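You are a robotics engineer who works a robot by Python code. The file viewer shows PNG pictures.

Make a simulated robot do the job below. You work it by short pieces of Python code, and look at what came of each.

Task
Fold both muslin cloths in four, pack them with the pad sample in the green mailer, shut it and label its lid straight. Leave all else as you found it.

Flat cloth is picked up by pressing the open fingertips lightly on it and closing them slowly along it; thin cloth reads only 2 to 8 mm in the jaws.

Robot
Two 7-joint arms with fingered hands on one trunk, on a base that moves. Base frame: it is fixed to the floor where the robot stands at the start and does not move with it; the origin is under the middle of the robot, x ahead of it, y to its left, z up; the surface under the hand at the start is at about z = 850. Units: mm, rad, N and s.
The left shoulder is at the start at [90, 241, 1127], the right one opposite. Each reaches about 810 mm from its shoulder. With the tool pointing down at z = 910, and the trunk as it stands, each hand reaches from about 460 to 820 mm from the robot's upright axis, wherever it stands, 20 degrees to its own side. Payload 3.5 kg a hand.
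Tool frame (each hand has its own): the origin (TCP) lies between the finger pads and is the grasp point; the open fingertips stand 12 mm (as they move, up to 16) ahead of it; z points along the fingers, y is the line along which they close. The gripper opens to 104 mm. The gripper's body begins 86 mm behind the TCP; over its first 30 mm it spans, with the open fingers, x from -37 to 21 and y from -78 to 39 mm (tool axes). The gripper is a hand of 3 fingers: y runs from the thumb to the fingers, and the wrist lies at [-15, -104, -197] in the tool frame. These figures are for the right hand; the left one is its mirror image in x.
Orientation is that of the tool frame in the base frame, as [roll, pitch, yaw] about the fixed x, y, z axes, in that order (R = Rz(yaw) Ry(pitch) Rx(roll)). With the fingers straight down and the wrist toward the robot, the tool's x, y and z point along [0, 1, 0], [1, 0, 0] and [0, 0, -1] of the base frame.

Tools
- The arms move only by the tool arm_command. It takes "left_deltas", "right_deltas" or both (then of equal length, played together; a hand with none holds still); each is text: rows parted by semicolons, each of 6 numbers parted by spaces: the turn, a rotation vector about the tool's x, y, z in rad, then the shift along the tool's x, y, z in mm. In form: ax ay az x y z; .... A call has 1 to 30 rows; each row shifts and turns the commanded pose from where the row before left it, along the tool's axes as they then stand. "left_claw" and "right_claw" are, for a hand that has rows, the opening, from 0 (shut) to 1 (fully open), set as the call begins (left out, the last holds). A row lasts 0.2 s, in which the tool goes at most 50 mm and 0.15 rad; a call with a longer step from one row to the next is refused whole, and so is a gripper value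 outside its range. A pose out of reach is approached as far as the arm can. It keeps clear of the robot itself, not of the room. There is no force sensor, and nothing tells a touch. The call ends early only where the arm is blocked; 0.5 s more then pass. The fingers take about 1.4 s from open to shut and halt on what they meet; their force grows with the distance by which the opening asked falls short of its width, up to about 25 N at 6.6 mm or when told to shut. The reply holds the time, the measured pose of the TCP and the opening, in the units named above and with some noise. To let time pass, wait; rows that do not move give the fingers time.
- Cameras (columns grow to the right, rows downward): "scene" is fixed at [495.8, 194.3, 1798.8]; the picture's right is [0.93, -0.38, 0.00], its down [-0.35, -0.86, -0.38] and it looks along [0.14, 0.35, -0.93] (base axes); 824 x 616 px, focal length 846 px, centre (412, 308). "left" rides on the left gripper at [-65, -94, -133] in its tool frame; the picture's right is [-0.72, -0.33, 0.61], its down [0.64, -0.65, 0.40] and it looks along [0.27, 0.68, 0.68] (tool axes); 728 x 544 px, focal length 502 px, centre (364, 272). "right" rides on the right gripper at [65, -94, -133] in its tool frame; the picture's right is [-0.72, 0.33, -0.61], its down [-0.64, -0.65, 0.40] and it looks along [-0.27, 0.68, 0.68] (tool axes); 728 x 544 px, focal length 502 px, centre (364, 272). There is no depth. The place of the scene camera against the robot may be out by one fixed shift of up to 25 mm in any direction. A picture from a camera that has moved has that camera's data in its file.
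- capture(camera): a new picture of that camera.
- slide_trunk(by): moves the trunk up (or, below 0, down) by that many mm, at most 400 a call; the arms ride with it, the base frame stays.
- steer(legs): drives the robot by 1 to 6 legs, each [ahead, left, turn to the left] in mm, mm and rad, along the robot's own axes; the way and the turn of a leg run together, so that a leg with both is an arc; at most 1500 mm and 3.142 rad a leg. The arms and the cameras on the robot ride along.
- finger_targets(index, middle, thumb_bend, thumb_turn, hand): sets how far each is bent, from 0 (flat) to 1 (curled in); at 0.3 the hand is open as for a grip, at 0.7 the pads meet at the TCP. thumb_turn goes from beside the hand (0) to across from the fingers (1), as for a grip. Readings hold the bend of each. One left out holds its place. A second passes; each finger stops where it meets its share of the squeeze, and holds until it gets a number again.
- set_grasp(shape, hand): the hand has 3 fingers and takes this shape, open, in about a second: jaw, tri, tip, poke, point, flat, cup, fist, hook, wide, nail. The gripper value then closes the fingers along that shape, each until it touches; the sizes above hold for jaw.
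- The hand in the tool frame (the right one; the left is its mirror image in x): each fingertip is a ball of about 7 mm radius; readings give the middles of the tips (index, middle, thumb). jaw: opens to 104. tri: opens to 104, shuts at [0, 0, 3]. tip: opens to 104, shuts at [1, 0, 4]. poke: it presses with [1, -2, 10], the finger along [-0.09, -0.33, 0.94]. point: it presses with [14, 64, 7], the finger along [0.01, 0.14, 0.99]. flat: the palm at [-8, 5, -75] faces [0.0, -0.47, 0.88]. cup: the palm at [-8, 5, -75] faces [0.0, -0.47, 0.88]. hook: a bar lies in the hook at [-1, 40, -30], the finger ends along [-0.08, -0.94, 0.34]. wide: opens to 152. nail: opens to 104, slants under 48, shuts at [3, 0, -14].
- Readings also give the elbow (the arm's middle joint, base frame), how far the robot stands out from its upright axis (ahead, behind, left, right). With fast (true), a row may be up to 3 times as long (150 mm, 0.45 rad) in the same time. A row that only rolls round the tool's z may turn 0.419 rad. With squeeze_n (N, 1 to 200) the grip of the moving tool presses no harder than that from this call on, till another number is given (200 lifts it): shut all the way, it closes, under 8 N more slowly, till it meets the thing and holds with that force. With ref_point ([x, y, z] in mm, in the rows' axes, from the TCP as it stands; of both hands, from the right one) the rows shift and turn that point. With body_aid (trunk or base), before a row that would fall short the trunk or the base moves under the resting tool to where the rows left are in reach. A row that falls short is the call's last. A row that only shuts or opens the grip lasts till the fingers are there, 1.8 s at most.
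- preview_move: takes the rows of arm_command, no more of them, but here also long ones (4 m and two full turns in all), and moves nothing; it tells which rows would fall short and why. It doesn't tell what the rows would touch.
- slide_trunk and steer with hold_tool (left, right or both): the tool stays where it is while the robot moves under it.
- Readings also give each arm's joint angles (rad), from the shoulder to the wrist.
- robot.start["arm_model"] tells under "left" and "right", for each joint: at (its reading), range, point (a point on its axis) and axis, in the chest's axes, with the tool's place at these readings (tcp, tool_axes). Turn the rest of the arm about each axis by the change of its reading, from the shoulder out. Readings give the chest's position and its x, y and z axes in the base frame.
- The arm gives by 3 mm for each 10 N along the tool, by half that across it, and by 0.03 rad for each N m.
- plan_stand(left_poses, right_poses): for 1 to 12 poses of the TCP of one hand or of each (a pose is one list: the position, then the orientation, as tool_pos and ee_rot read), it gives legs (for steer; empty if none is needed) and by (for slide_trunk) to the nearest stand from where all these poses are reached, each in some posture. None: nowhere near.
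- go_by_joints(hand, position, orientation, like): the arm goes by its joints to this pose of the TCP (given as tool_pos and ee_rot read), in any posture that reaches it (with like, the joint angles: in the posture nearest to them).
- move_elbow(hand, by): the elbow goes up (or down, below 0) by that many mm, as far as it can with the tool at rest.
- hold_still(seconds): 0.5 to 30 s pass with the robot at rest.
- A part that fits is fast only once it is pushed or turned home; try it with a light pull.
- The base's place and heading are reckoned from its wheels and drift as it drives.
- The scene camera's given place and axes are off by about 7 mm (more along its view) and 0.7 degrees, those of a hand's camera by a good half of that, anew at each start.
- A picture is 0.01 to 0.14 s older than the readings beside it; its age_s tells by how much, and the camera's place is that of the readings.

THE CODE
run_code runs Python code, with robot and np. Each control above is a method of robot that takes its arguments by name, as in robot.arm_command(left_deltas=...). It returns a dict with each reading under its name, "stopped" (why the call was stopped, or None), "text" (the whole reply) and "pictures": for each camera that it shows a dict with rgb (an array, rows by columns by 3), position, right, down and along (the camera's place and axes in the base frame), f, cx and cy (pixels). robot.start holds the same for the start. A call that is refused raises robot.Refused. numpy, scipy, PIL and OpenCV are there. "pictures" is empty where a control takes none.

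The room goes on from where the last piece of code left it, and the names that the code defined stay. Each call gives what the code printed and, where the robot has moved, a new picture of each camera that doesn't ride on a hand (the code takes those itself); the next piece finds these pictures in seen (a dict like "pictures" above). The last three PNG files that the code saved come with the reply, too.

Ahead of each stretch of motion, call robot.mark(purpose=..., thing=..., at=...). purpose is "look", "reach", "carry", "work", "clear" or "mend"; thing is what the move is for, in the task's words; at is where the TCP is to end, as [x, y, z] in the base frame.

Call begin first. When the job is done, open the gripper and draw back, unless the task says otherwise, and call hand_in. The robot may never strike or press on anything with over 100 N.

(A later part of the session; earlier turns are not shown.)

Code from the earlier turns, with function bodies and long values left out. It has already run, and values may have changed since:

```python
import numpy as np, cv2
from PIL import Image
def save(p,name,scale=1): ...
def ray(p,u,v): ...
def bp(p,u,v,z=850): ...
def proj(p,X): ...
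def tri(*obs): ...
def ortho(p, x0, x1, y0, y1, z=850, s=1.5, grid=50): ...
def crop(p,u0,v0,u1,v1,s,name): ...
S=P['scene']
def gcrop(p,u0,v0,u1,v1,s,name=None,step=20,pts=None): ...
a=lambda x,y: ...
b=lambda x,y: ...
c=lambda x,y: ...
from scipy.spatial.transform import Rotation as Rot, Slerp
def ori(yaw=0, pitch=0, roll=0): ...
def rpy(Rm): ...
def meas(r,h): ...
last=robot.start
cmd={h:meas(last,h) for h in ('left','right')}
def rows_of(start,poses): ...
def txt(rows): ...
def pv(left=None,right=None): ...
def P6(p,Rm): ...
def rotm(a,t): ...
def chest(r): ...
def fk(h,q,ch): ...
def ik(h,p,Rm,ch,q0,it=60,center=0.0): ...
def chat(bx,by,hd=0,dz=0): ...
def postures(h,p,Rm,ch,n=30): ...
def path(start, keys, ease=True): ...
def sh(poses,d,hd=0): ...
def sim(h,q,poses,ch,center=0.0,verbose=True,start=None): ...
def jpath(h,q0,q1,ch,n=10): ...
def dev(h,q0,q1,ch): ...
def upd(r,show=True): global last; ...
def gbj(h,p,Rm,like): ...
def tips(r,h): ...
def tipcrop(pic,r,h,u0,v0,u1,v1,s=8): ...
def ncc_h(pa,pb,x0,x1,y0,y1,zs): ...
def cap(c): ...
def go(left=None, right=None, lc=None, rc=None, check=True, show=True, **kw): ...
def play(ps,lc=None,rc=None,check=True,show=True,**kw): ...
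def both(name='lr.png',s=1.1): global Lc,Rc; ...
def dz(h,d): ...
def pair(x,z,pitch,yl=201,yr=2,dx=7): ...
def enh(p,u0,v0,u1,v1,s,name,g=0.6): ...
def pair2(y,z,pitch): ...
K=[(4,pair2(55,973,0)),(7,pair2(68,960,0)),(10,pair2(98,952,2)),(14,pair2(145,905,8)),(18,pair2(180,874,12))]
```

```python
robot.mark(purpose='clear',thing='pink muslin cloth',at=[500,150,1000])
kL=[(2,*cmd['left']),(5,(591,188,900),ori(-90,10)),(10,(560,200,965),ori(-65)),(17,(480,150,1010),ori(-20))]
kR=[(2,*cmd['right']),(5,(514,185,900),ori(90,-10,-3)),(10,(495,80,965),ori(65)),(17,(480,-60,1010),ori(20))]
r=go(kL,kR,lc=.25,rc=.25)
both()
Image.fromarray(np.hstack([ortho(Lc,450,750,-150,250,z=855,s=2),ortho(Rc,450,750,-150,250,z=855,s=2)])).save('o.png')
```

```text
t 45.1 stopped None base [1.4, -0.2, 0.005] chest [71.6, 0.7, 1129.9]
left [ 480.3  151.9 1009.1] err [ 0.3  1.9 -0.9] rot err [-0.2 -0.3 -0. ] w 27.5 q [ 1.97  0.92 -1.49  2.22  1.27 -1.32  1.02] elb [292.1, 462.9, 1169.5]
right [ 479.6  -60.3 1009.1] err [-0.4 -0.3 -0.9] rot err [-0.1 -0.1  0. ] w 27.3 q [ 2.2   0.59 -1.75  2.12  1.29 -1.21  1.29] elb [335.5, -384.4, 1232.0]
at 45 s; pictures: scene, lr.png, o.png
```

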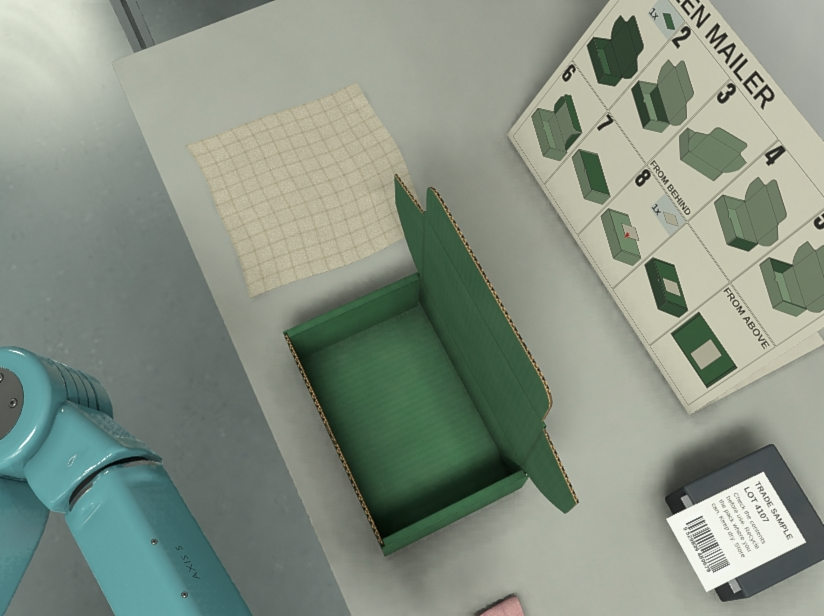

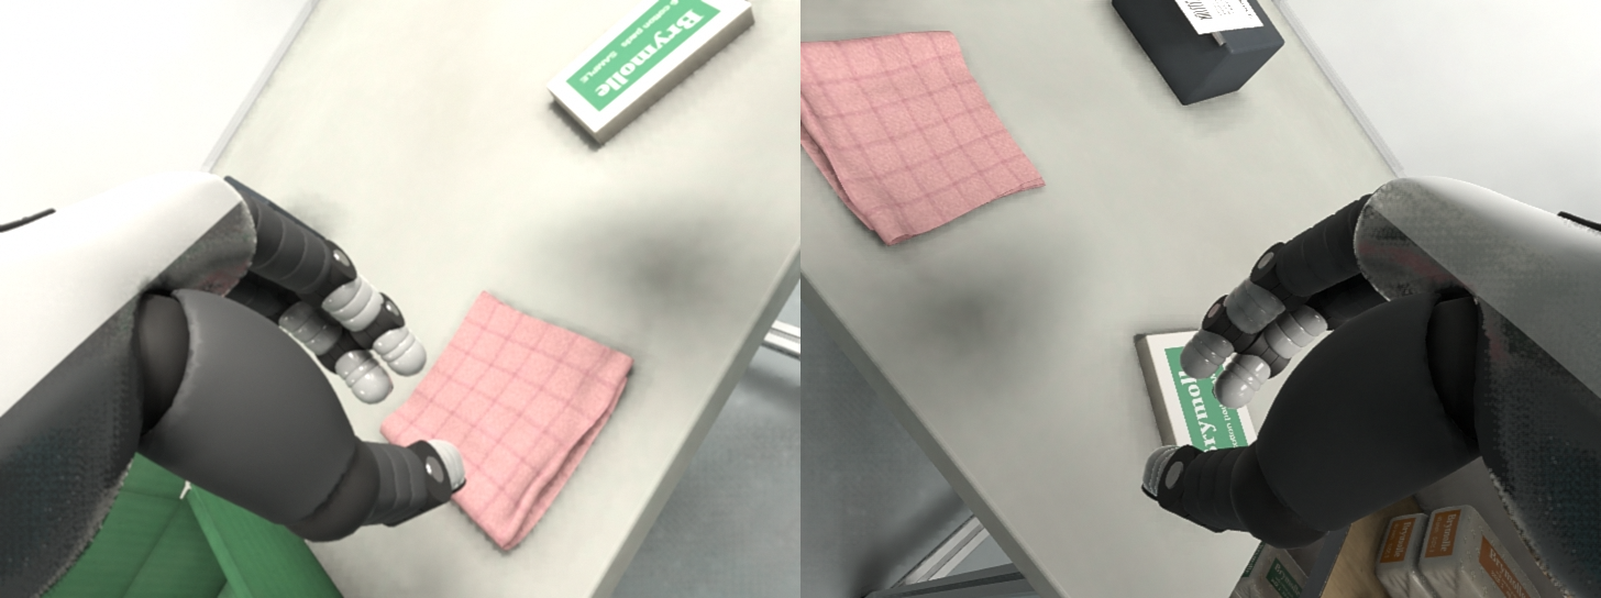

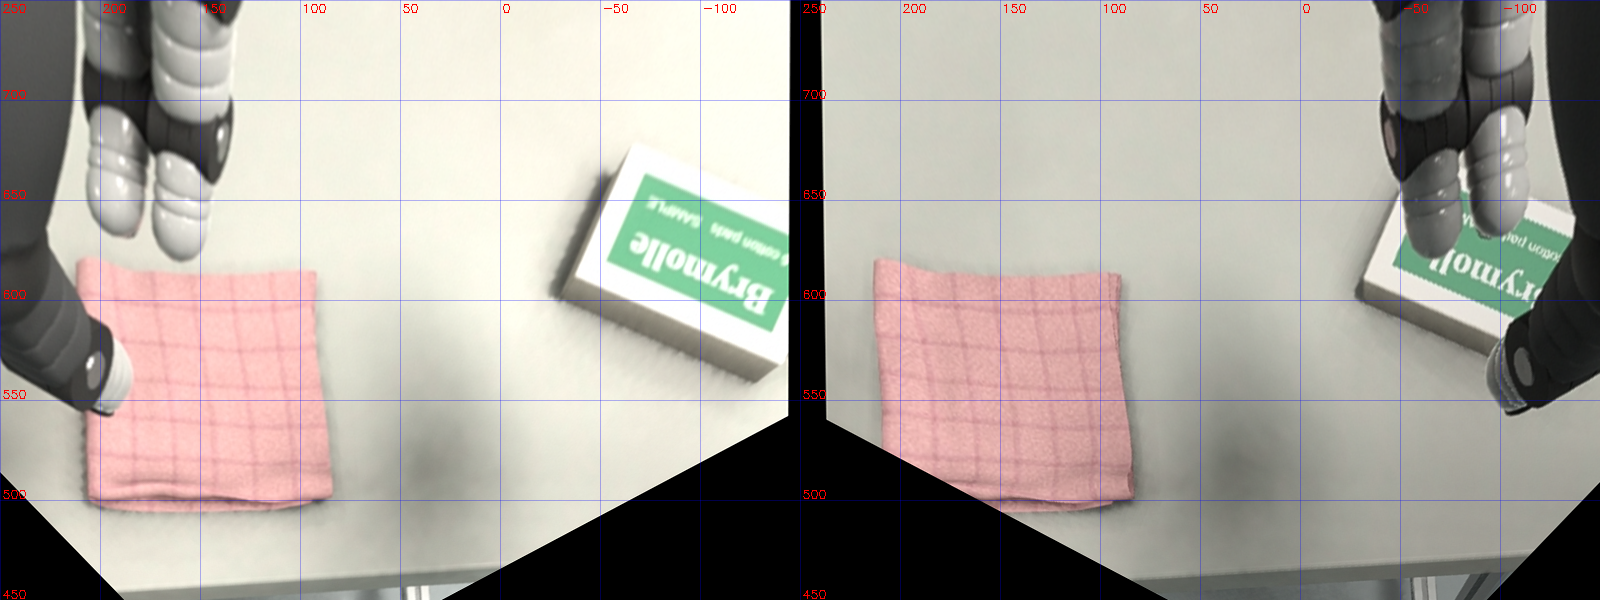

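```python
Lp2,Rp2=Lc,Rc
print('thing on the floor',bp(S,150,45,0),bp(S,150,45,400))
def basepose(r): return np.array(r['robot x, y, heading'],float)
def drive(x,y,hd=0.0,**kw):
    b=basepose(last);c_,s_=np.cos(b[2]),np.sin(b[2]);d=np.array([x,y])-b[:2]
    r=robot.steer(legs=[[float(c_*d[0]+s_*d[1]),float(-s_*d[0]+c_*d[1]),float(hd-b[2]) if abs(hd-b[2])>.02 else 0.0]],**kw)
    b2=basepose(r);Z=rotm(np.array([0,0,1.]),b2[2]-b[2])
    for h in cmd:
        if kw.get('hold_tool') in (h,'both'): continue
        cmd[h]=(Z@(cmd[h][0]-[b[0],b[1],0])+[b2[0],b2[1],0],Z@cmd[h][1])
    return upd(r)
robot.mark(purpose='reach',thing='cream muslin cloth',at=[440,910,1010])
r=drive(-40,755)
both();Sc=cap('scene')
Image.fromarray(np.hstack([ortho(Lc,400,750,580,940,z=851,s=1.5),ortho(Rc,400,750,580,940,z=851,s=1.5),ortho(S,400,750,580,940,z=851,s=1.5)])).save('o.png')
```

```text
thing on the floor [ 417.95 1829.53    0.  ] [ 435.26 1465.9   400.  ]
t 49.4 stopped None base [-43.1, 752.7, 0.005] chest [29.4, 750.4, 1128.9]
left [ 439.5  901.3 1010.6] err [ 4.  -1.6  0.6] rot err [-0.1 -0.  -0.1] w 27.5 q [ 1.97  0.92 -1.49  2.22  1.27 -1.32  1.01] elb [252.1, 1212.0, 1165.7]
right [ 439.7  690.1 1008.4] err [ 4.2 -2.8 -1.6] rot err [-0.  -0.1  0. ] w 27.3 q [ 2.2   0.58 -1.75  2.12  1.29 -1.21  1.29] elb [294.5, 366.1, 1231.4]
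at 49 s; pictures: scene, lr.png, o.png
```

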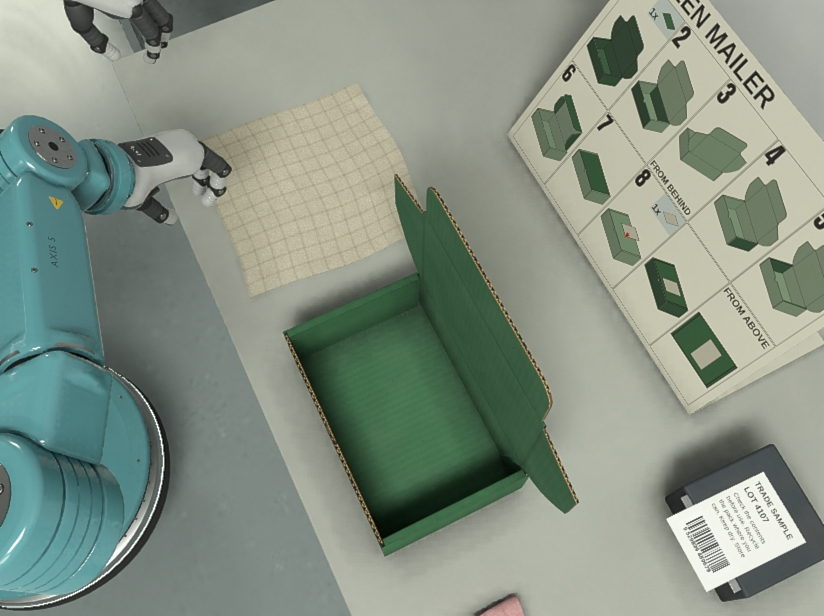

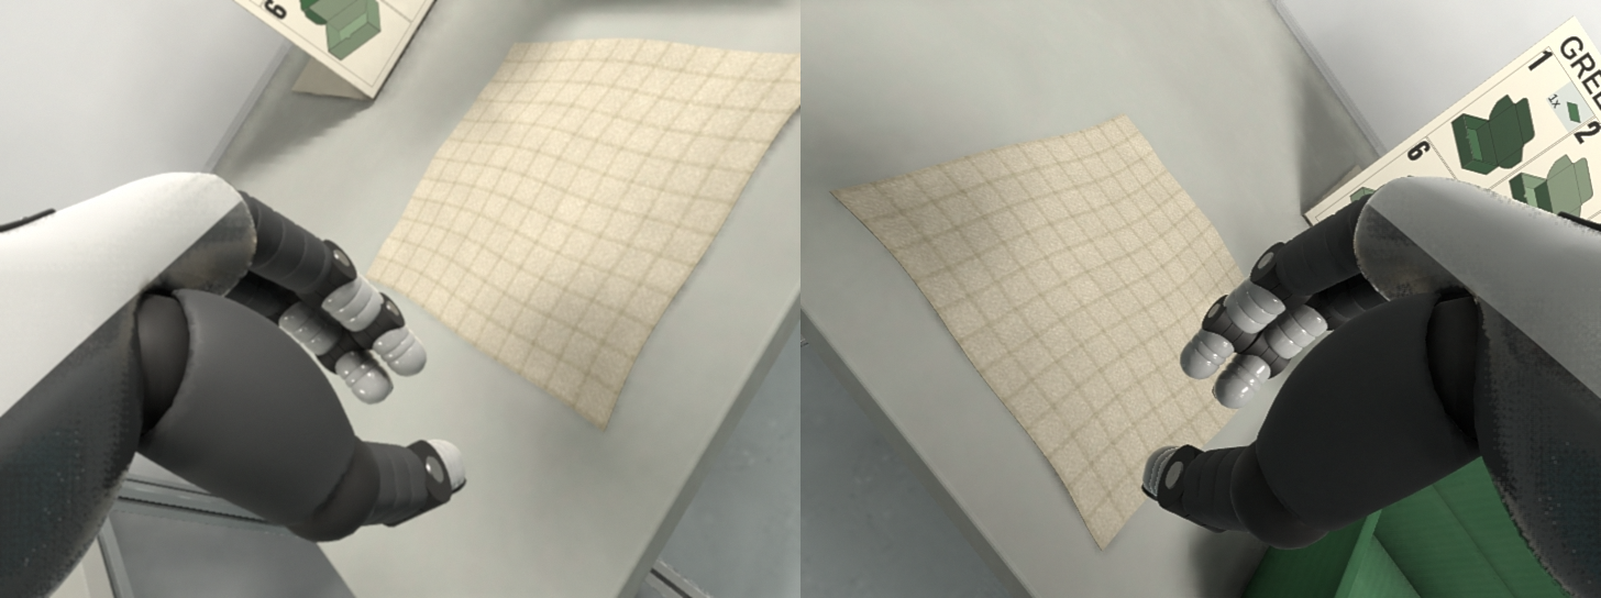

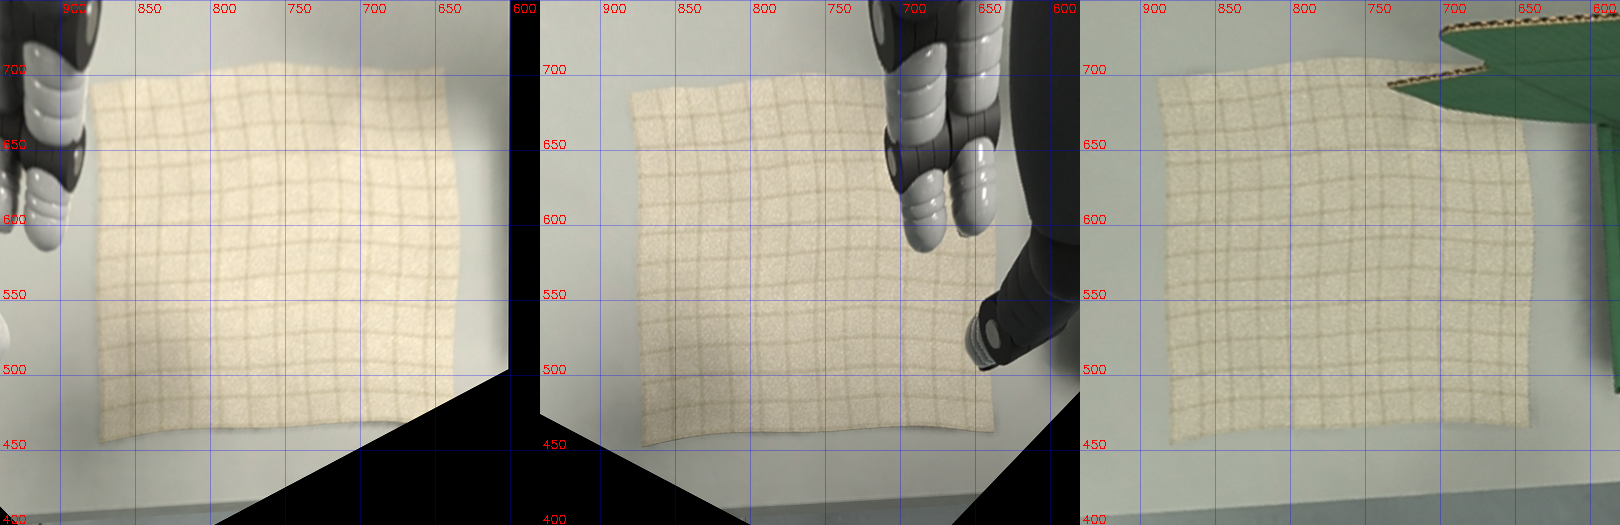

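```python
def resync(hands=('left','right'),n=6):
    global last
    rs=[robot.capture(camera='left') for _ in range(n)]
    for h in hands:
        cmd[h]=(np.mean([meas(r,h)[0] for r in rs],0),Rot.from_matrix([meas(r,h)[1] for r in rs]).mean().as_matrix())
resync();print(cmd['left'][0],cmd['right'][0])
robot.mark(purpose='reach',thing='cream muslin cloth',at=[576,854,859])
kL=[(6,(550,862,930),ori(-8)),(10,(576,854,878),ori(-5)),(14,(576,854,859),ori(-5))]
kR=[(6,(555,662,930),ori(8)),(10,(584,657,878),ori(5)),(14,(584,657,859),ori(5))]
r=go(kL,kR,lc=.46,rc=.46)
for h in ('left','right'): print(r[h+'_fingertips'],tips(r,h)[:,2])
both()
```

```text
Traceback (most recent call last):
  File "code30", line 7, in <module>
    resync();print(cmd['left'][0],cmd['right'][0])
    ~~~~~~^^
  File "code30", line 6, in resync
    cmd[h]=(np.mean([meas(r,h)[0] for r in rs],0),Rot.from_matrix([meas(r,h)[1] for r in rs]).mean().as_matrix())
                     ~~~~^^^^^
  File "code5", line 10, in meas
    def meas(r,h): return np.array(r[h+'_tool_pos'],float),Rot.from_euler('xyz',r[h+'_ee_rot']).as_matrix()
                                   ~^^^^^^^^^^^^^^^
KeyError: 'left_tool_pos'
at 49 s; pictures: none, as the robot has not moved
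```

```python
def resync(hands=('left','right')):
    for h in hands: cmd[h]=meas(last,h)
resync()
robot.mark(purpose='reach',thing='cream muslin cloth',at=[576,854,859])
kL=[(6,(550,862,930),ori(-8)),(10,(576,854,878),ori(-5)),(14,(576,854,860),ori(-5))]
kR=[(6,(555,662,930),ori(8)),(10,(584,657,878),ori(5)),(14,(584,657,860),ori(5))]
r=go(kL,kR,lc=.46,rc=.46)
for h in ('left','right'): print(r[h+'_fingertips'],tips(r,h)[:,2])
both()
```

```text
t 52.4 stopped None base [-43.1, 753.0, 0.005] chest [29.6, 749.8, 1131.4]
left [575.2 855.1 861.8] err [-0.8  1.1  1.8] rot err [-0.1 -0.3  0.1] w 48.0 q [ 1.67  0.51 -1.65  1.61  0.87 -1.15  1.2 ] elb [326.6, 1112.4, 1097.5]
right [583.5 658.4 862.3] err [-0.5  1.4  2.3] rot err [ 0.1 -0.1  0.1] w 47.4 q [ 1.84  0.43 -1.91  1.56  0.99 -1.    1.3 ] elb [333.7, 407.2, 1139.7]
[[-6.8, 30.1, 4.0], [10.5, 30.8, 4.5], [0.1, -31.0, 2.6]] [857.98 857.46 859.03]
[[6.0, 30.3, 3.8], [-10.9, 31.3, 4.2], [-0.2, -31.9, 4.0]] [858.59 858.16 858.22]
at 52 s; pictures: scene, lr.png
```

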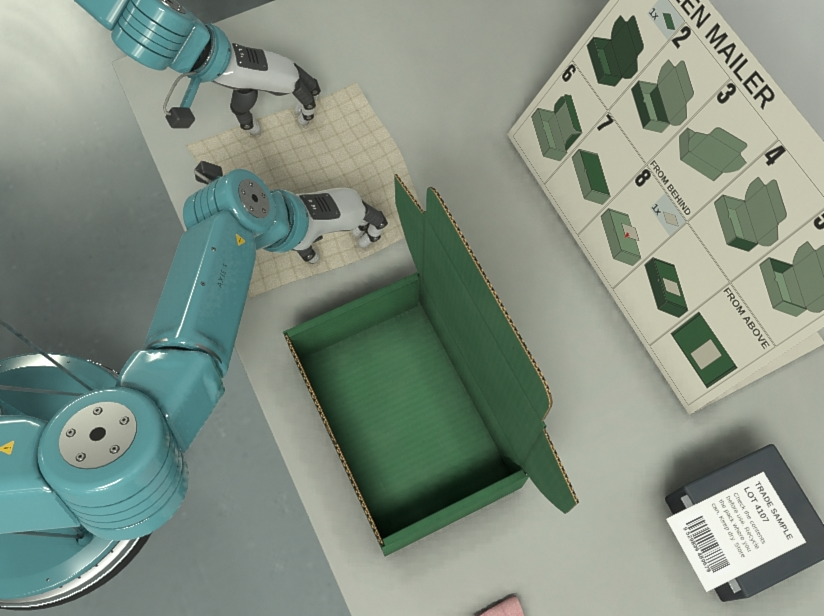

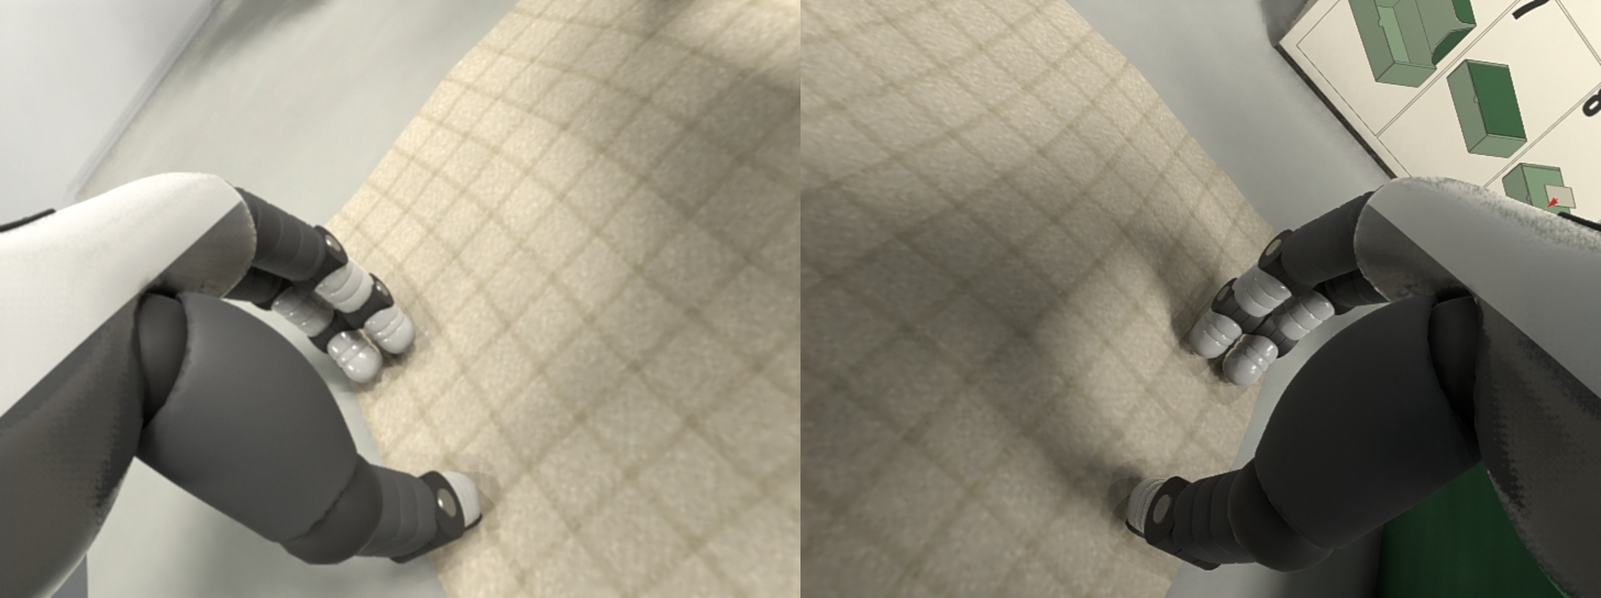

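```python
r=go([(1,*dz('left',-.7)),(7,*dz('left',-.7))],[(1,*dz('right',-.5)),(7,*dz('right',-.5))],lc=0,rc=0,squeeze_n=7.5)
r=go([(2,*dz('left',1.5))],[(2,*dz('right',1.5))],lc=0,rc=0,squeeze_n=15)
for h in ('left','right'): print(r[h+'_fingertips'])
both('lr0.png')
if max(r['left_gripper_width'],r['right_gripper_width'])<7:
    robot.mark(purpose='work',thing='cream muslin cloth',at=[576,854,982])
    r=go([(10,(576,854.5,982),ori(-5))],[(10,(584,656.5,982),ori(5))])
both()
```

```text
t 54.3 stopped None base [-43.2, 753.0, 0.005] chest [29.1, 749.8, 1131.3]
left [575.  853.1 861.5] err [-1.  -0.9  2.2] rot err [-0.2 -0.  -0. ] w 11.4 q [ 1.67  0.51 -1.65  1.61  0.88 -1.15  1.19] elb [326.6, 1112.4, 1097.5]
right [583.2 658.8 862.7] err [-0.8  1.8  3.2] rot err [ 0.2 -0.1  0.1] w 8.6 q [ 1.84  0.43 -1.9   1.55  1.   -1.    1.3 ] elb [333.7, 407.2, 1139.7]
t 55.4 stopped None base [-43.1, 753.0, 0.005] chest [29.6, 749.9, 1131.2]
left [576.7 852.5 863.1] err [ 0.7 -1.5  2.3] rot err [-0.2 -0.1 -0. ] w 0.0 q [ 1.67  0.51 -1.65  1.61  0.88 -1.15  1.19] elb [326.6, 1112.4, 1097.5]
right [581.5 658.3 862.9] err [-2.5  1.3  1.9] rot err [ 0.2 -0.1  0.1] w 0.2 q [ 1.85  0.43 -1.9   1.56  0.99 -1.    1.3 ] elb [333.7, 407.2, 1139.7]
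[[-5.5, 1.7, 3.4], [11.5, -0.9, 4.1], [-0.2, -11.1, 3.8]]
[[2.6, 2.7, 4.8], [-10.4, 2.1, 5.2], [-1.6, -9.0, 4.2]]
t 58.2 stopped None base [-43.1, 753.0, 0.005] chest [32.0, 750.5, 1127.8]
left [575.5 854.1 982.2] err [-0.5 -0.4  0.2] rot err [-0.2 -0.  -0. ] w 0.0 q [ 1.9   0.52 -1.57  1.63  1.12 -1.31  1.09] elb [324.3, 1115.0, 1160.9]
right [584.5 657.6 983. ] err [0.5 1.1 1. ] rot err [ 0.2 -0.1  0.1] w 0.2 q [ 2.07  0.46 -1.8   1.57  1.25 -1.15  1.14] elb [322.8, 404.0, 1199.3]
at 59 s; pictures: scene, lr0.png, lr.png
```

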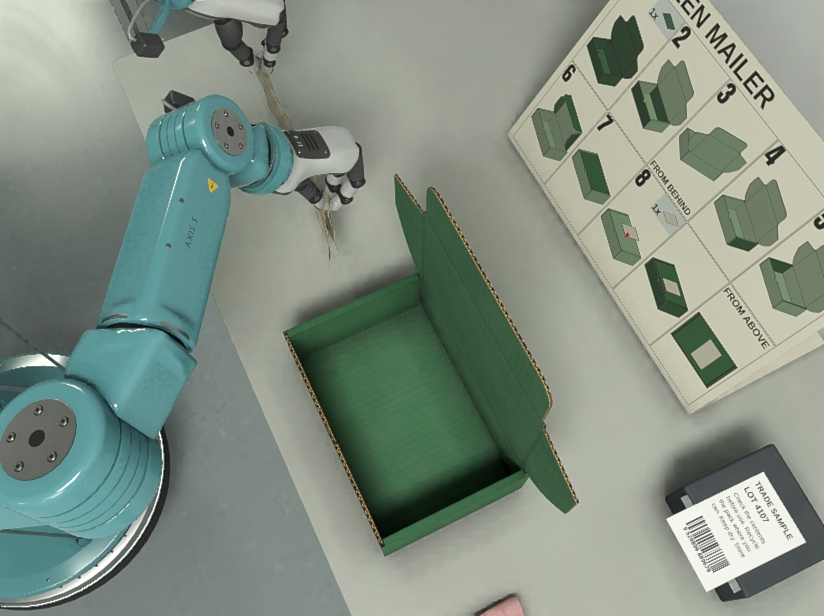

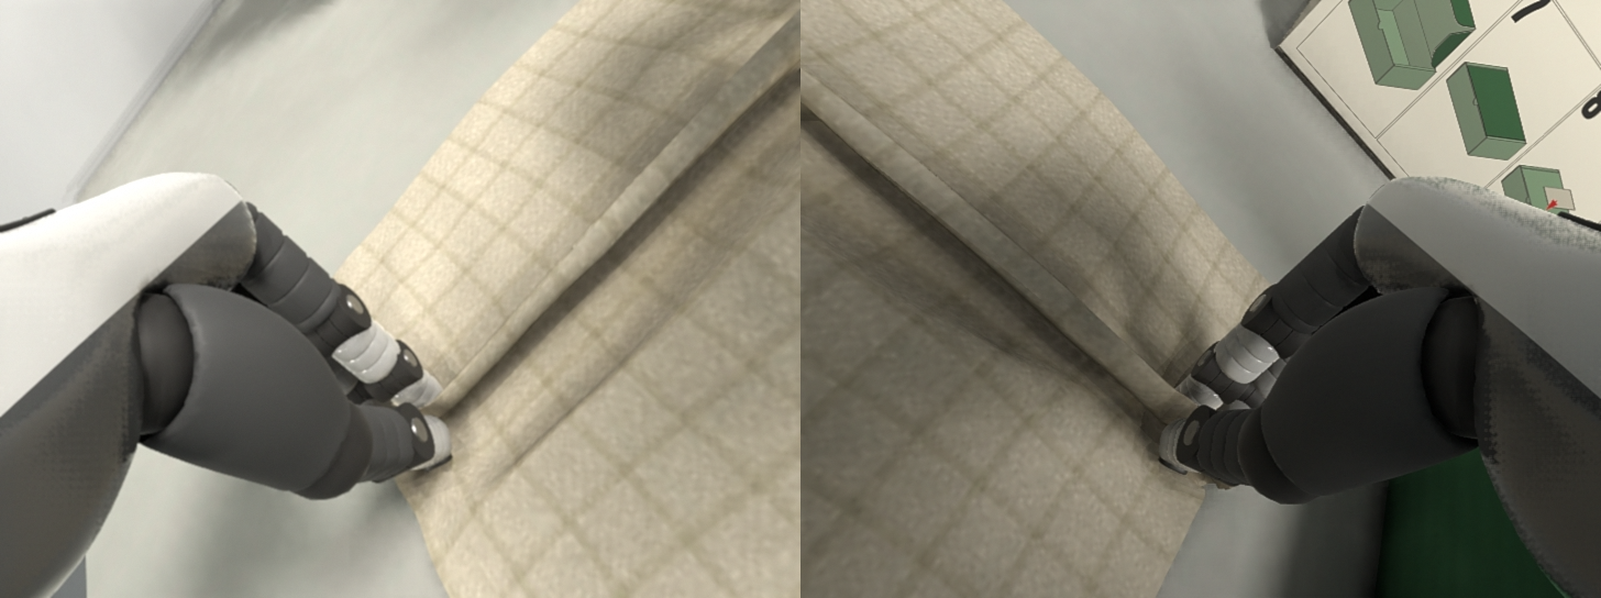

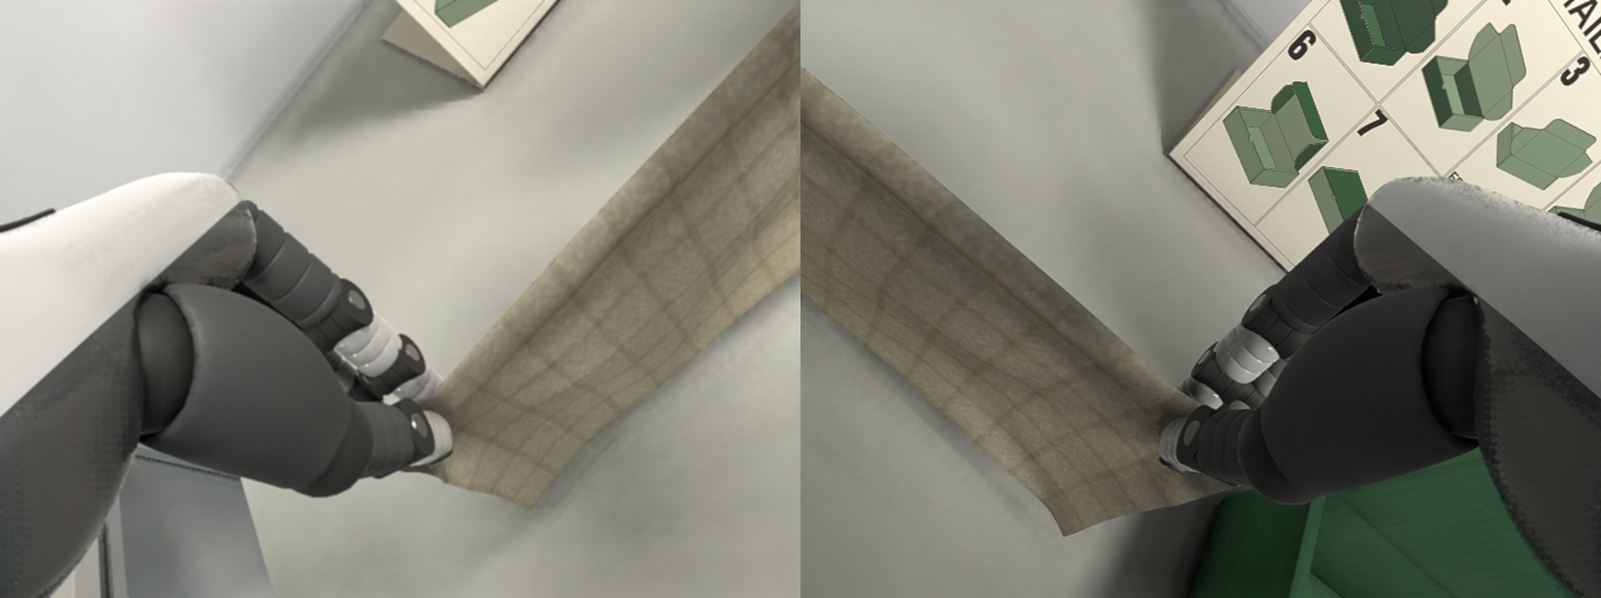

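```python
robot.mark(purpose='work',thing='cream muslin cloth',at=[467,854,871])
pr=lambda x,z,p:pair(x,z,p,854.5,656.5,8)
K=[(3,pr(572,966,2)),(7,pr(528,922,11)),(11,pr(483,883,20)),(14,pr(467,871,23))]
r=go([(k,*v[0]) for k,v in K],[(k,*v[1]) for k,v in K])
both('lr0.png')
robot.mark(purpose='clear',thing='cream muslin cloth',at=[490,848,965])
kL=[(2,*cmd['left']),(5,(458,854,892),ori(-5,22)),(12,(490,850,965),ori(-35,0))]
kR=[(2,*cmd['right']),(5,(466,657,892),ori(5,22)),(12,(475,664,965),ori(35,0))]
r=go(kL,kR,lc=.25,rc=.25)
both()
Image.fromarray(np.hstack([ortho(Lc,400,700,560,960,z=853,s=2),ortho(Rc,400,700,560,960,z=853,s=2)])).save('o.png')
```

```text
t 62.0 stopped None base [-43.1, 753.0, 0.005] chest [30.5, 749.8, 1129.0]
left [467.  855.  870.5] err [ 0.   0.5 -0.5] rot err [-0.3 -0.  -0.2] w 0.0 q [ 1.57  0.68 -1.81  2.3   0.15 -1.49  1.72] elb [295.0, 1160.5, 1067.5]
right [475.8 658.3 873.2] err [0.8 1.8 2.2] rot err [-0.   0.3  0.1] w 0.2 q [ 1.81  0.56 -2.05  2.26  0.24 -1.45  1.93] elb [317.8, 370.4, 1124.5]
t 66.1 stopped None base [-43.2, 753.0, 0.005] chest [30.1, 749.0, 1130.9]
left [489.4 851.1 964.2] err [-0.6  1.1 -0.8] rot err [ 0.  -0.2  0.1] w 27.2 q [ 1.94  0.74 -1.67  1.96  1.29 -1.02  0.72] elb [287.3, 1168.4, 1164.6]
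right [475.8 664.8 966.2] err [0.8 0.8 1.2] rot err [-0.  -0.1 -0.2] w 26.5 q [ 2.2   0.67 -1.97  2.01  1.33 -0.84  0.88] elb [282.9, 346.6, 1223.5]
at 66 s; pictures: scene, lr0.png, lr.png, o.png
```

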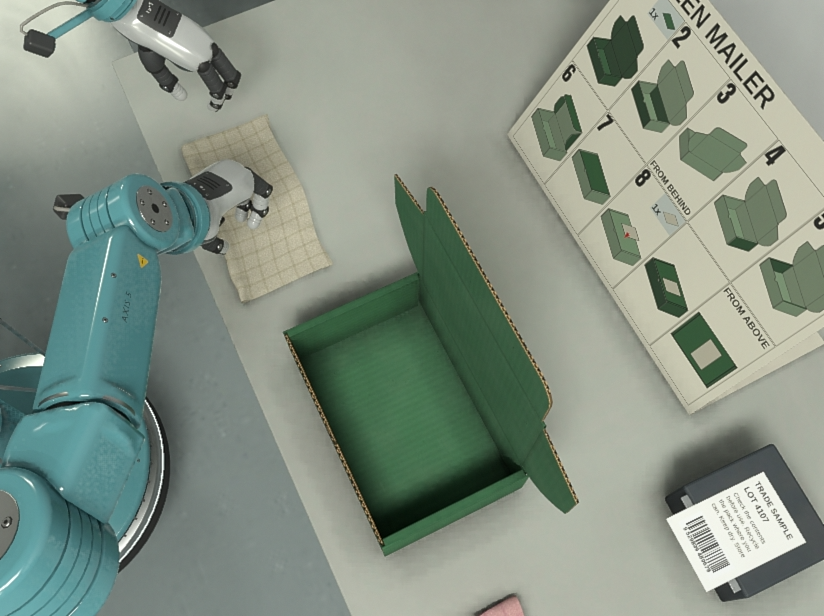

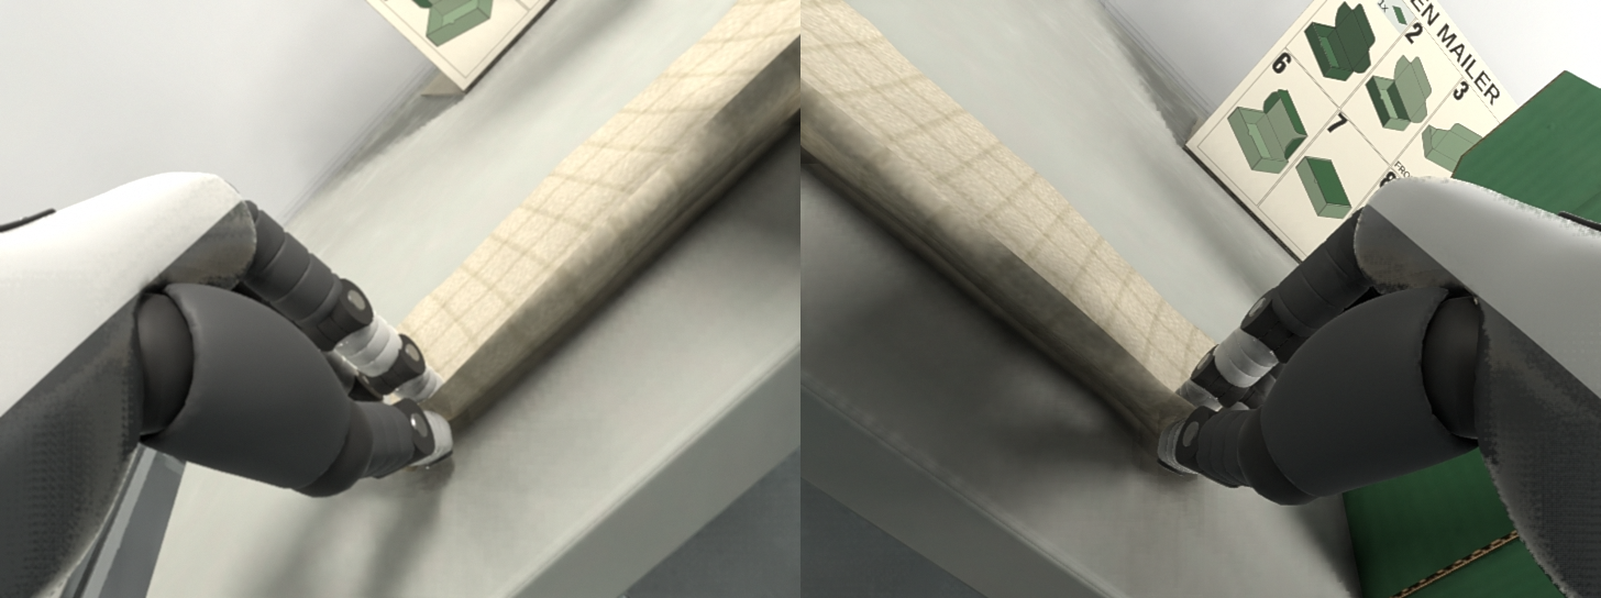

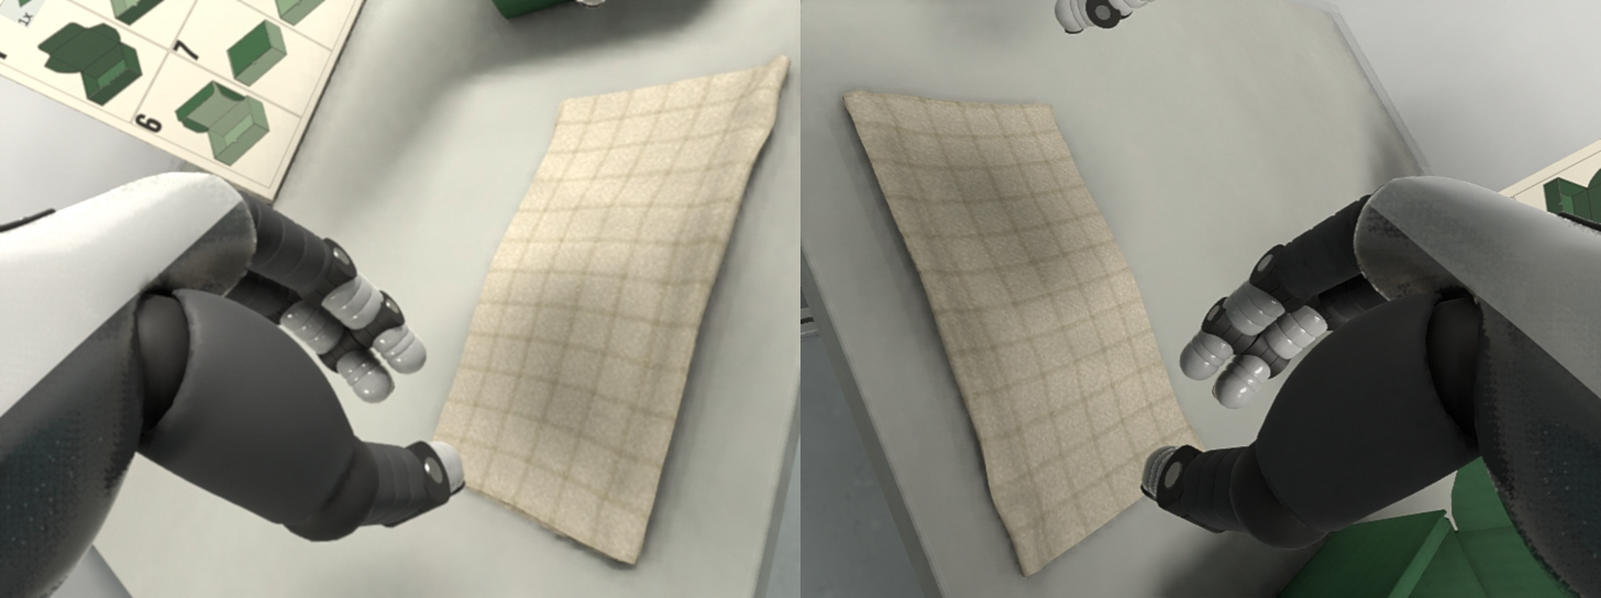

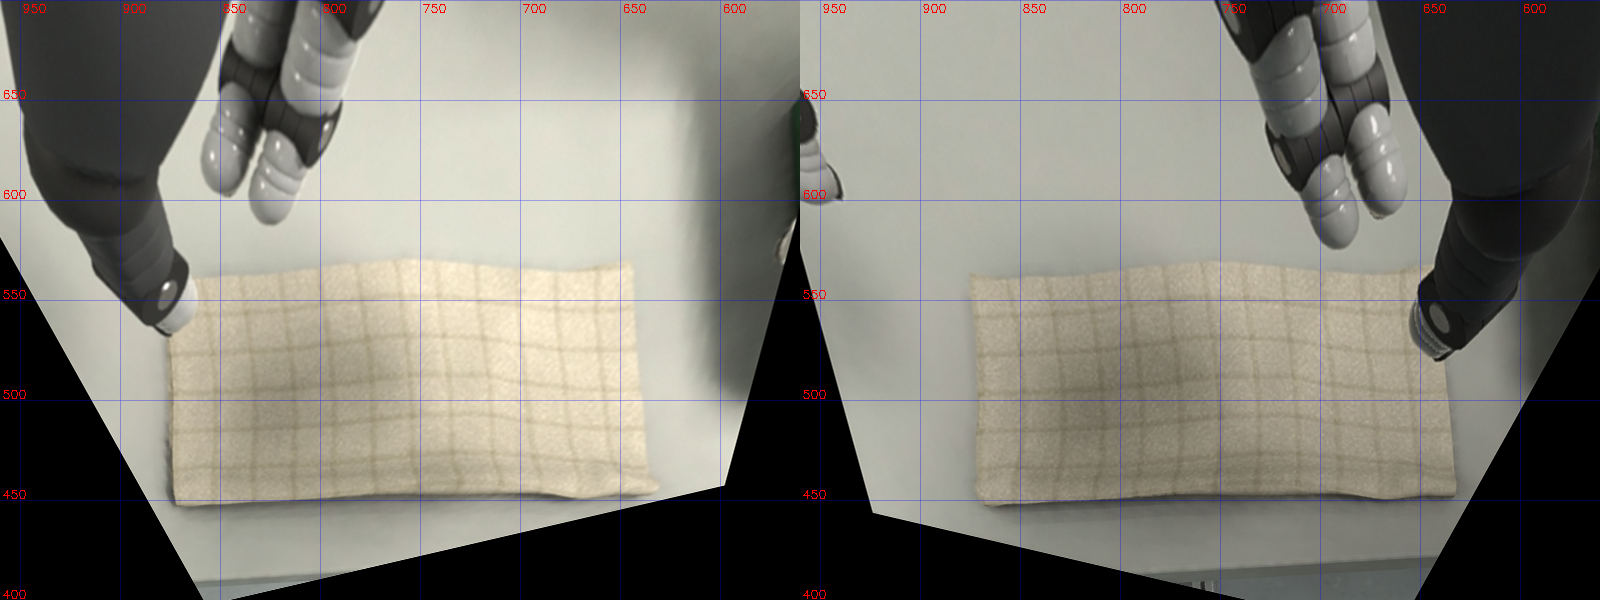

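```python
robot.mark(purpose='reach',thing='cream muslin cloth',at=[547,758,860])
kL=[(7,(540,790,925),ori(-75)),(11,(547,758,885),ori(-90)),(15,(547,758,860),ori(-90))]
kR=[(7,(470,720,925),ori(75)),(11,(472,755,885),ori(90,0,-3)),(15,(472,755,859.5),ori(90,0,-3))]
r=go(kL,kR,lc=.5,rc=.5)
for h in ('left','right'): print(r[h+'_fingertips'],tips(r,h)[:,2])
eL=r['left_tool_pos'][2]-860;eR=r['right_tool_pos'][2]-859.5
dL=float(np.clip(eL-3,-2,0));dR=float(np.clip(eR-3,-1.5,0))
r=go([(1,*dz('left',dL)),(8,*dz('left',dL))],[(1,*dz('right',dR)),(8,*dz('right',dR))],lc=0,rc=0,squeeze_n=7.5)
r=go([(2,*dz('left',1.5))],[(2,*dz('right',1.5))],lc=0,rc=0,squeeze_n=15)
for h in ('left','right'): print(r[h+'_fingertips'])
both()
```

```text
t 69.6 stopped None base [-43.2, 753.0, 0.005] chest [29.0, 750.9, 1131.0]
left [546.  755.9 862.2] err [-1.  -2.1  2.2] rot err [-0.1 -0.2 -0.2] w 51.5 q [ 1.59  0.25 -1.48  1.03  1.91 -1.09 -0.93] elb [344.9, 1038.2, 1076.9]
right [472.  755.9 862.2] err [0.  0.9 2.7] rot err [ 0.3 -0.3 -0. ] w 51.3 q [ 1.76  0.41 -1.78  1.55  1.88 -0.76 -0.61] elb [337.7, 411.2, 1117.6]
[[-5.7, 33.1, 4.3], [10.8, 32.8, 3.4], [0.0, -35.0, 2.6]] [857.97 858.92 859.51]
[[6.3, 30.9, 3.9], [-11.0, 33.4, 4.1], [0.0, -34.1, 3.1]] [858.09 858.89 858.95]
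t 71.7 stopped None base [-43.1, 753.0, 0.005] chest [28.8, 751.0, 1130.9]
left [546.2 756.1 862.5] err [-0.8 -1.9  3.3] rot err [-0.  -0.2  0.1] w 7.5 q [ 1.59  0.25 -1.48  1.04  1.9  -1.09 -0.92] elb [347.2, 1037.9, 1076.9]
right [472.4 755.8 862.7] err [0.4 0.8 3.5] rot err [ 0.3 -0.4 -0. ] w 0.0 q [ 1.76  0.41 -1.78  1.55  1.88 -0.76 -0.61] elb [337.7, 411.2, 1117.6]
t 72.7 stopped None base [-43.1, 753.0, 0.005] chest [29.3, 750.8, 1130.8]
left [546.2 757.6 863.2] err [-0.8 -0.4  2.5] rot err [-0.3 -0.   0.1] w 0.0 q [ 1.59  0.25 -1.48  1.04  1.9  -1.09 -0.92] elb [344.7, 1040.2, 1076.1]
right [471.5 756.1 862.8] err [-0.5  1.1  2.1] rot err [ 0.2 -0.4 -0. ] w 0.0 q [ 1.76  0.41 -1.78  1.55  1.88 -0.76 -0.6 ] elb [337.7, 411.2, 1117.6]
[[-9.0, 4.1, 4.8], [11.1, 3.3, 4.0], [-0.9, -7.8, 3.9]]
[[7.4, -0.8, 2.7], [-12.6, 1.7, 5.4], [-1.2, -11.3, 3.8]]
at 73 s; pictures: scene, lr.png
```

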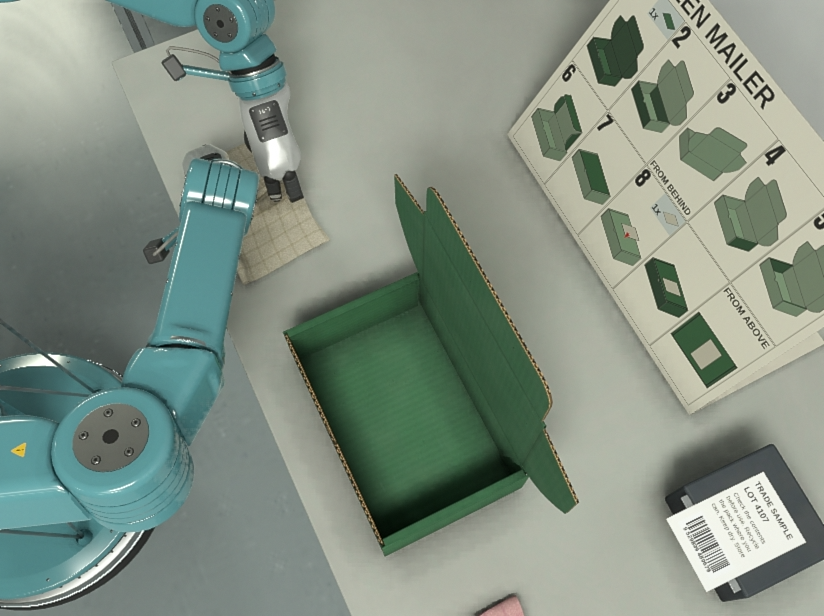

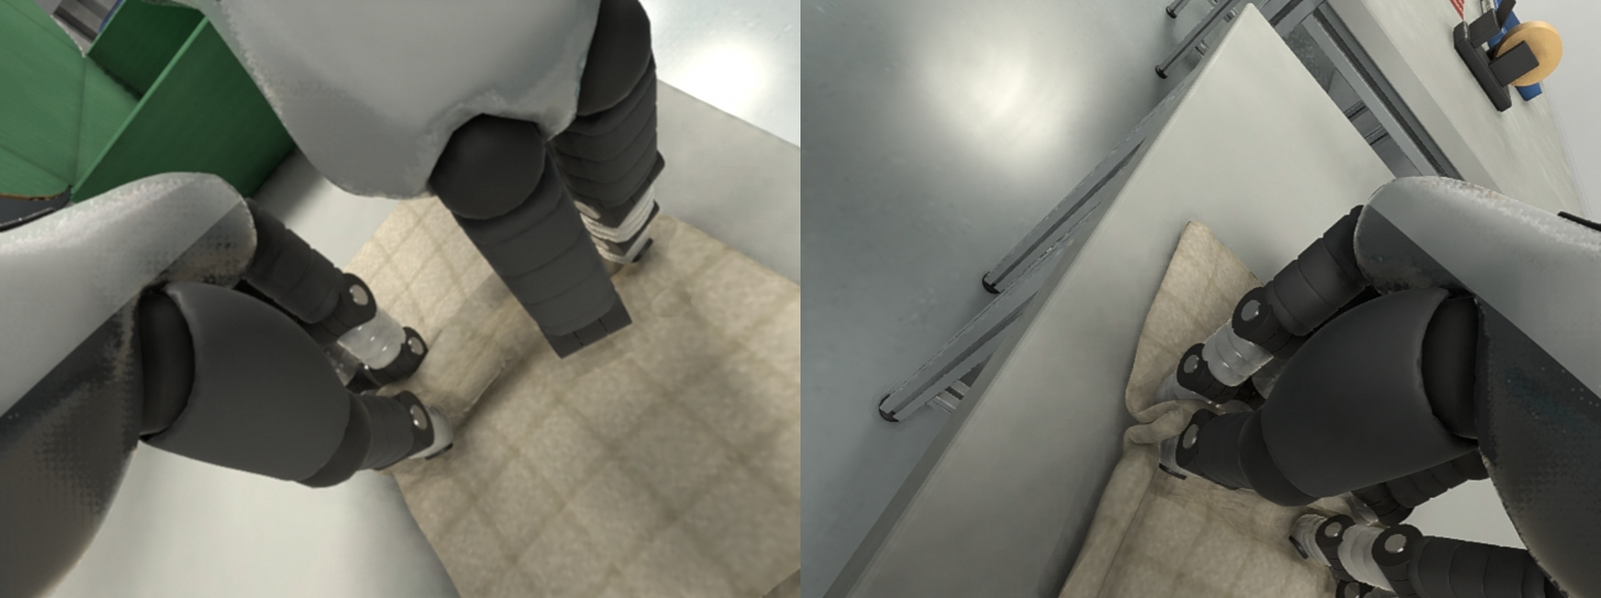

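```python
robot.mark(purpose='work',thing='cream muslin cloth',at=[547,800,978])
r=go([(6,(547,759,935),ori(-90)),(9,(547,772,972),ori(-90)),(13,(547,803,978),ori(-90))],[(6,(471,756,935),ori(90,0,-3)),(9,(471,770,972),ori(90,0,-3)),(13,(471,803,978),ori(90,0,-3))])
both()
```

```text
t 75.9 stopped None base [-43.2, 753.0, 0.005] chest [30.8, 749.3, 1129.1]
left [545.2 801.8 978.2] err [-1.8 -1.2  0.2] rot err [-0.1  0.1  0.1] w 0.0 q [ 1.79  0.38 -1.43  1.14  2.   -1.27 -0.85] elb [340.3, 1076.1, 1136.5]
right [472.6 804.1 980.5] err [1.6 1.1 2.5] rot err [ 0.2 -0.3 -0. ] w 0.0 q [ 1.96  0.29 -1.67  1.47  1.99 -0.94 -0.49] elb [340.9, 452.5, 1176.7]
at 76 s; pictures: scene, lr.png
```

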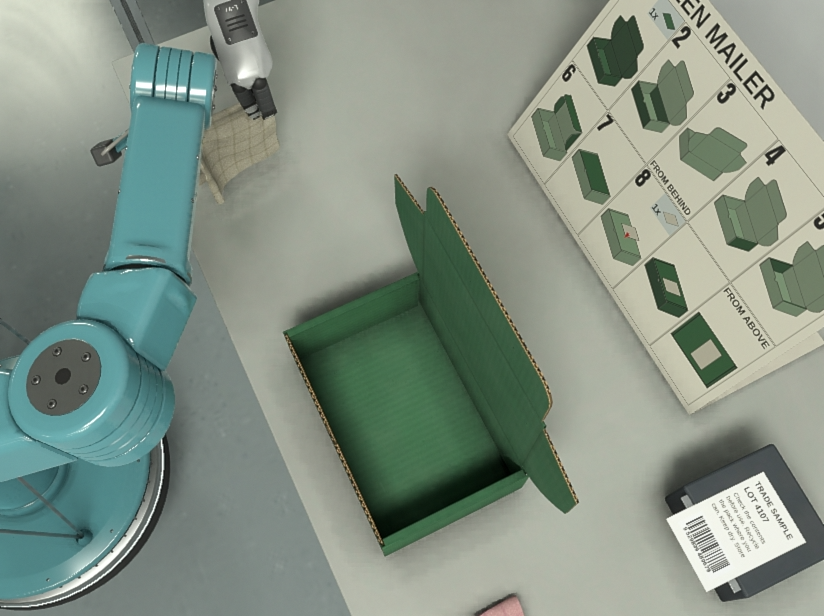

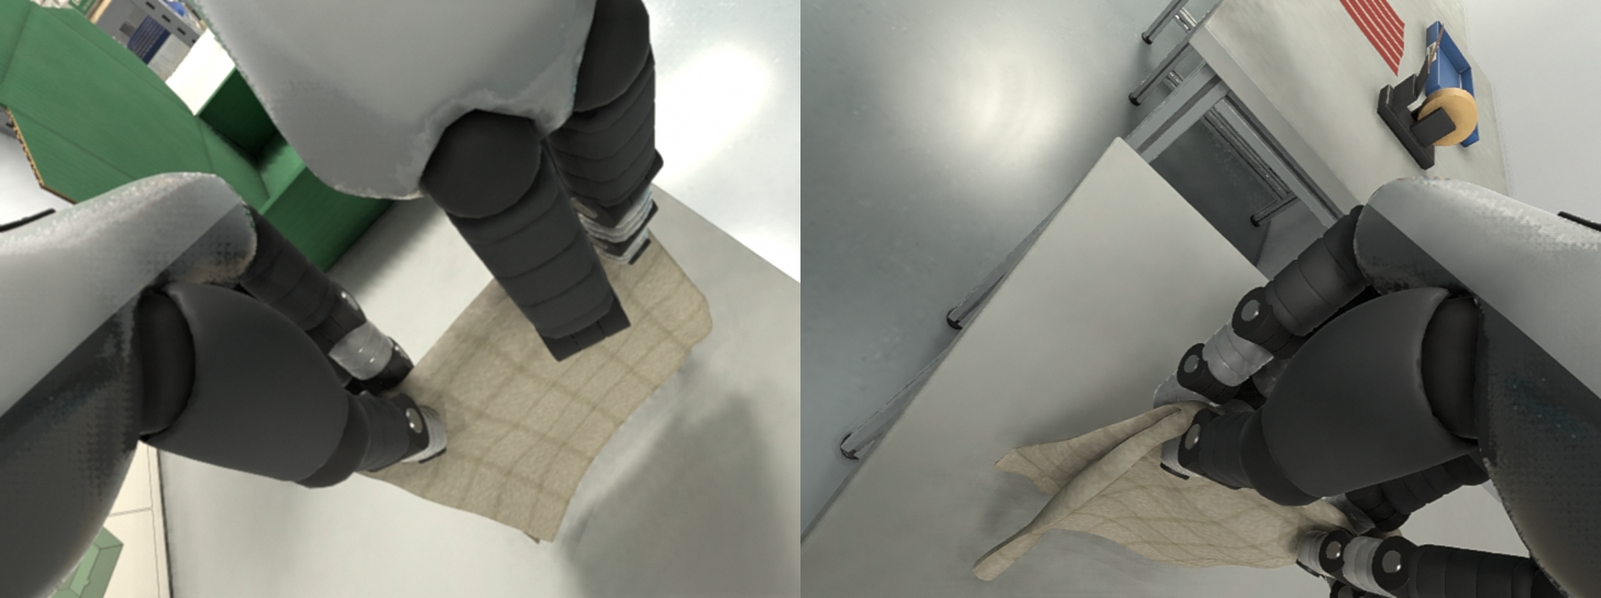

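```python
def pair2(y,z,pitch): return ((547,y,z),ori(-90,pitch)),((471,y,z),ori(90,-pitch,-3))
K=[(3,pair2(812,961,0)),(6,pair2(840,952,2)),(10,pair2(886,905,8)),(14,pair2(920,874,12))]
robot.mark(purpose='work',thing='cream muslin cloth',at=[547,920,874])
r=go([(k,*v[0]) for k,v in K],[(k,*v[1]) for k,v in K])
both()
```

```text
t 79.5 stopped None base [-43.1, 753.0, 0.005] chest [30.3, 750.0, 1130.4]
left [546.2 919.5 874.5] err [-0.8 -0.5  0.5] rot err [ 0.   0.3 -0.1] w 0.0 q [ 1.49  0.65 -1.32  1.11  2.16 -1.23 -1.31] elb [297.9, 1152.7, 1062.1]
right [471.6 920.  874.9] err [0.6 0.  0.9] rot err [0.1 0.1 0.3] w 0.0 q [ 1.73 -0.28 -1.65  0.85  1.75 -1.08 -0.51] elb [331.2, 619.4, 1110.2]
at 80 s; pictures: scene, lr.png
```

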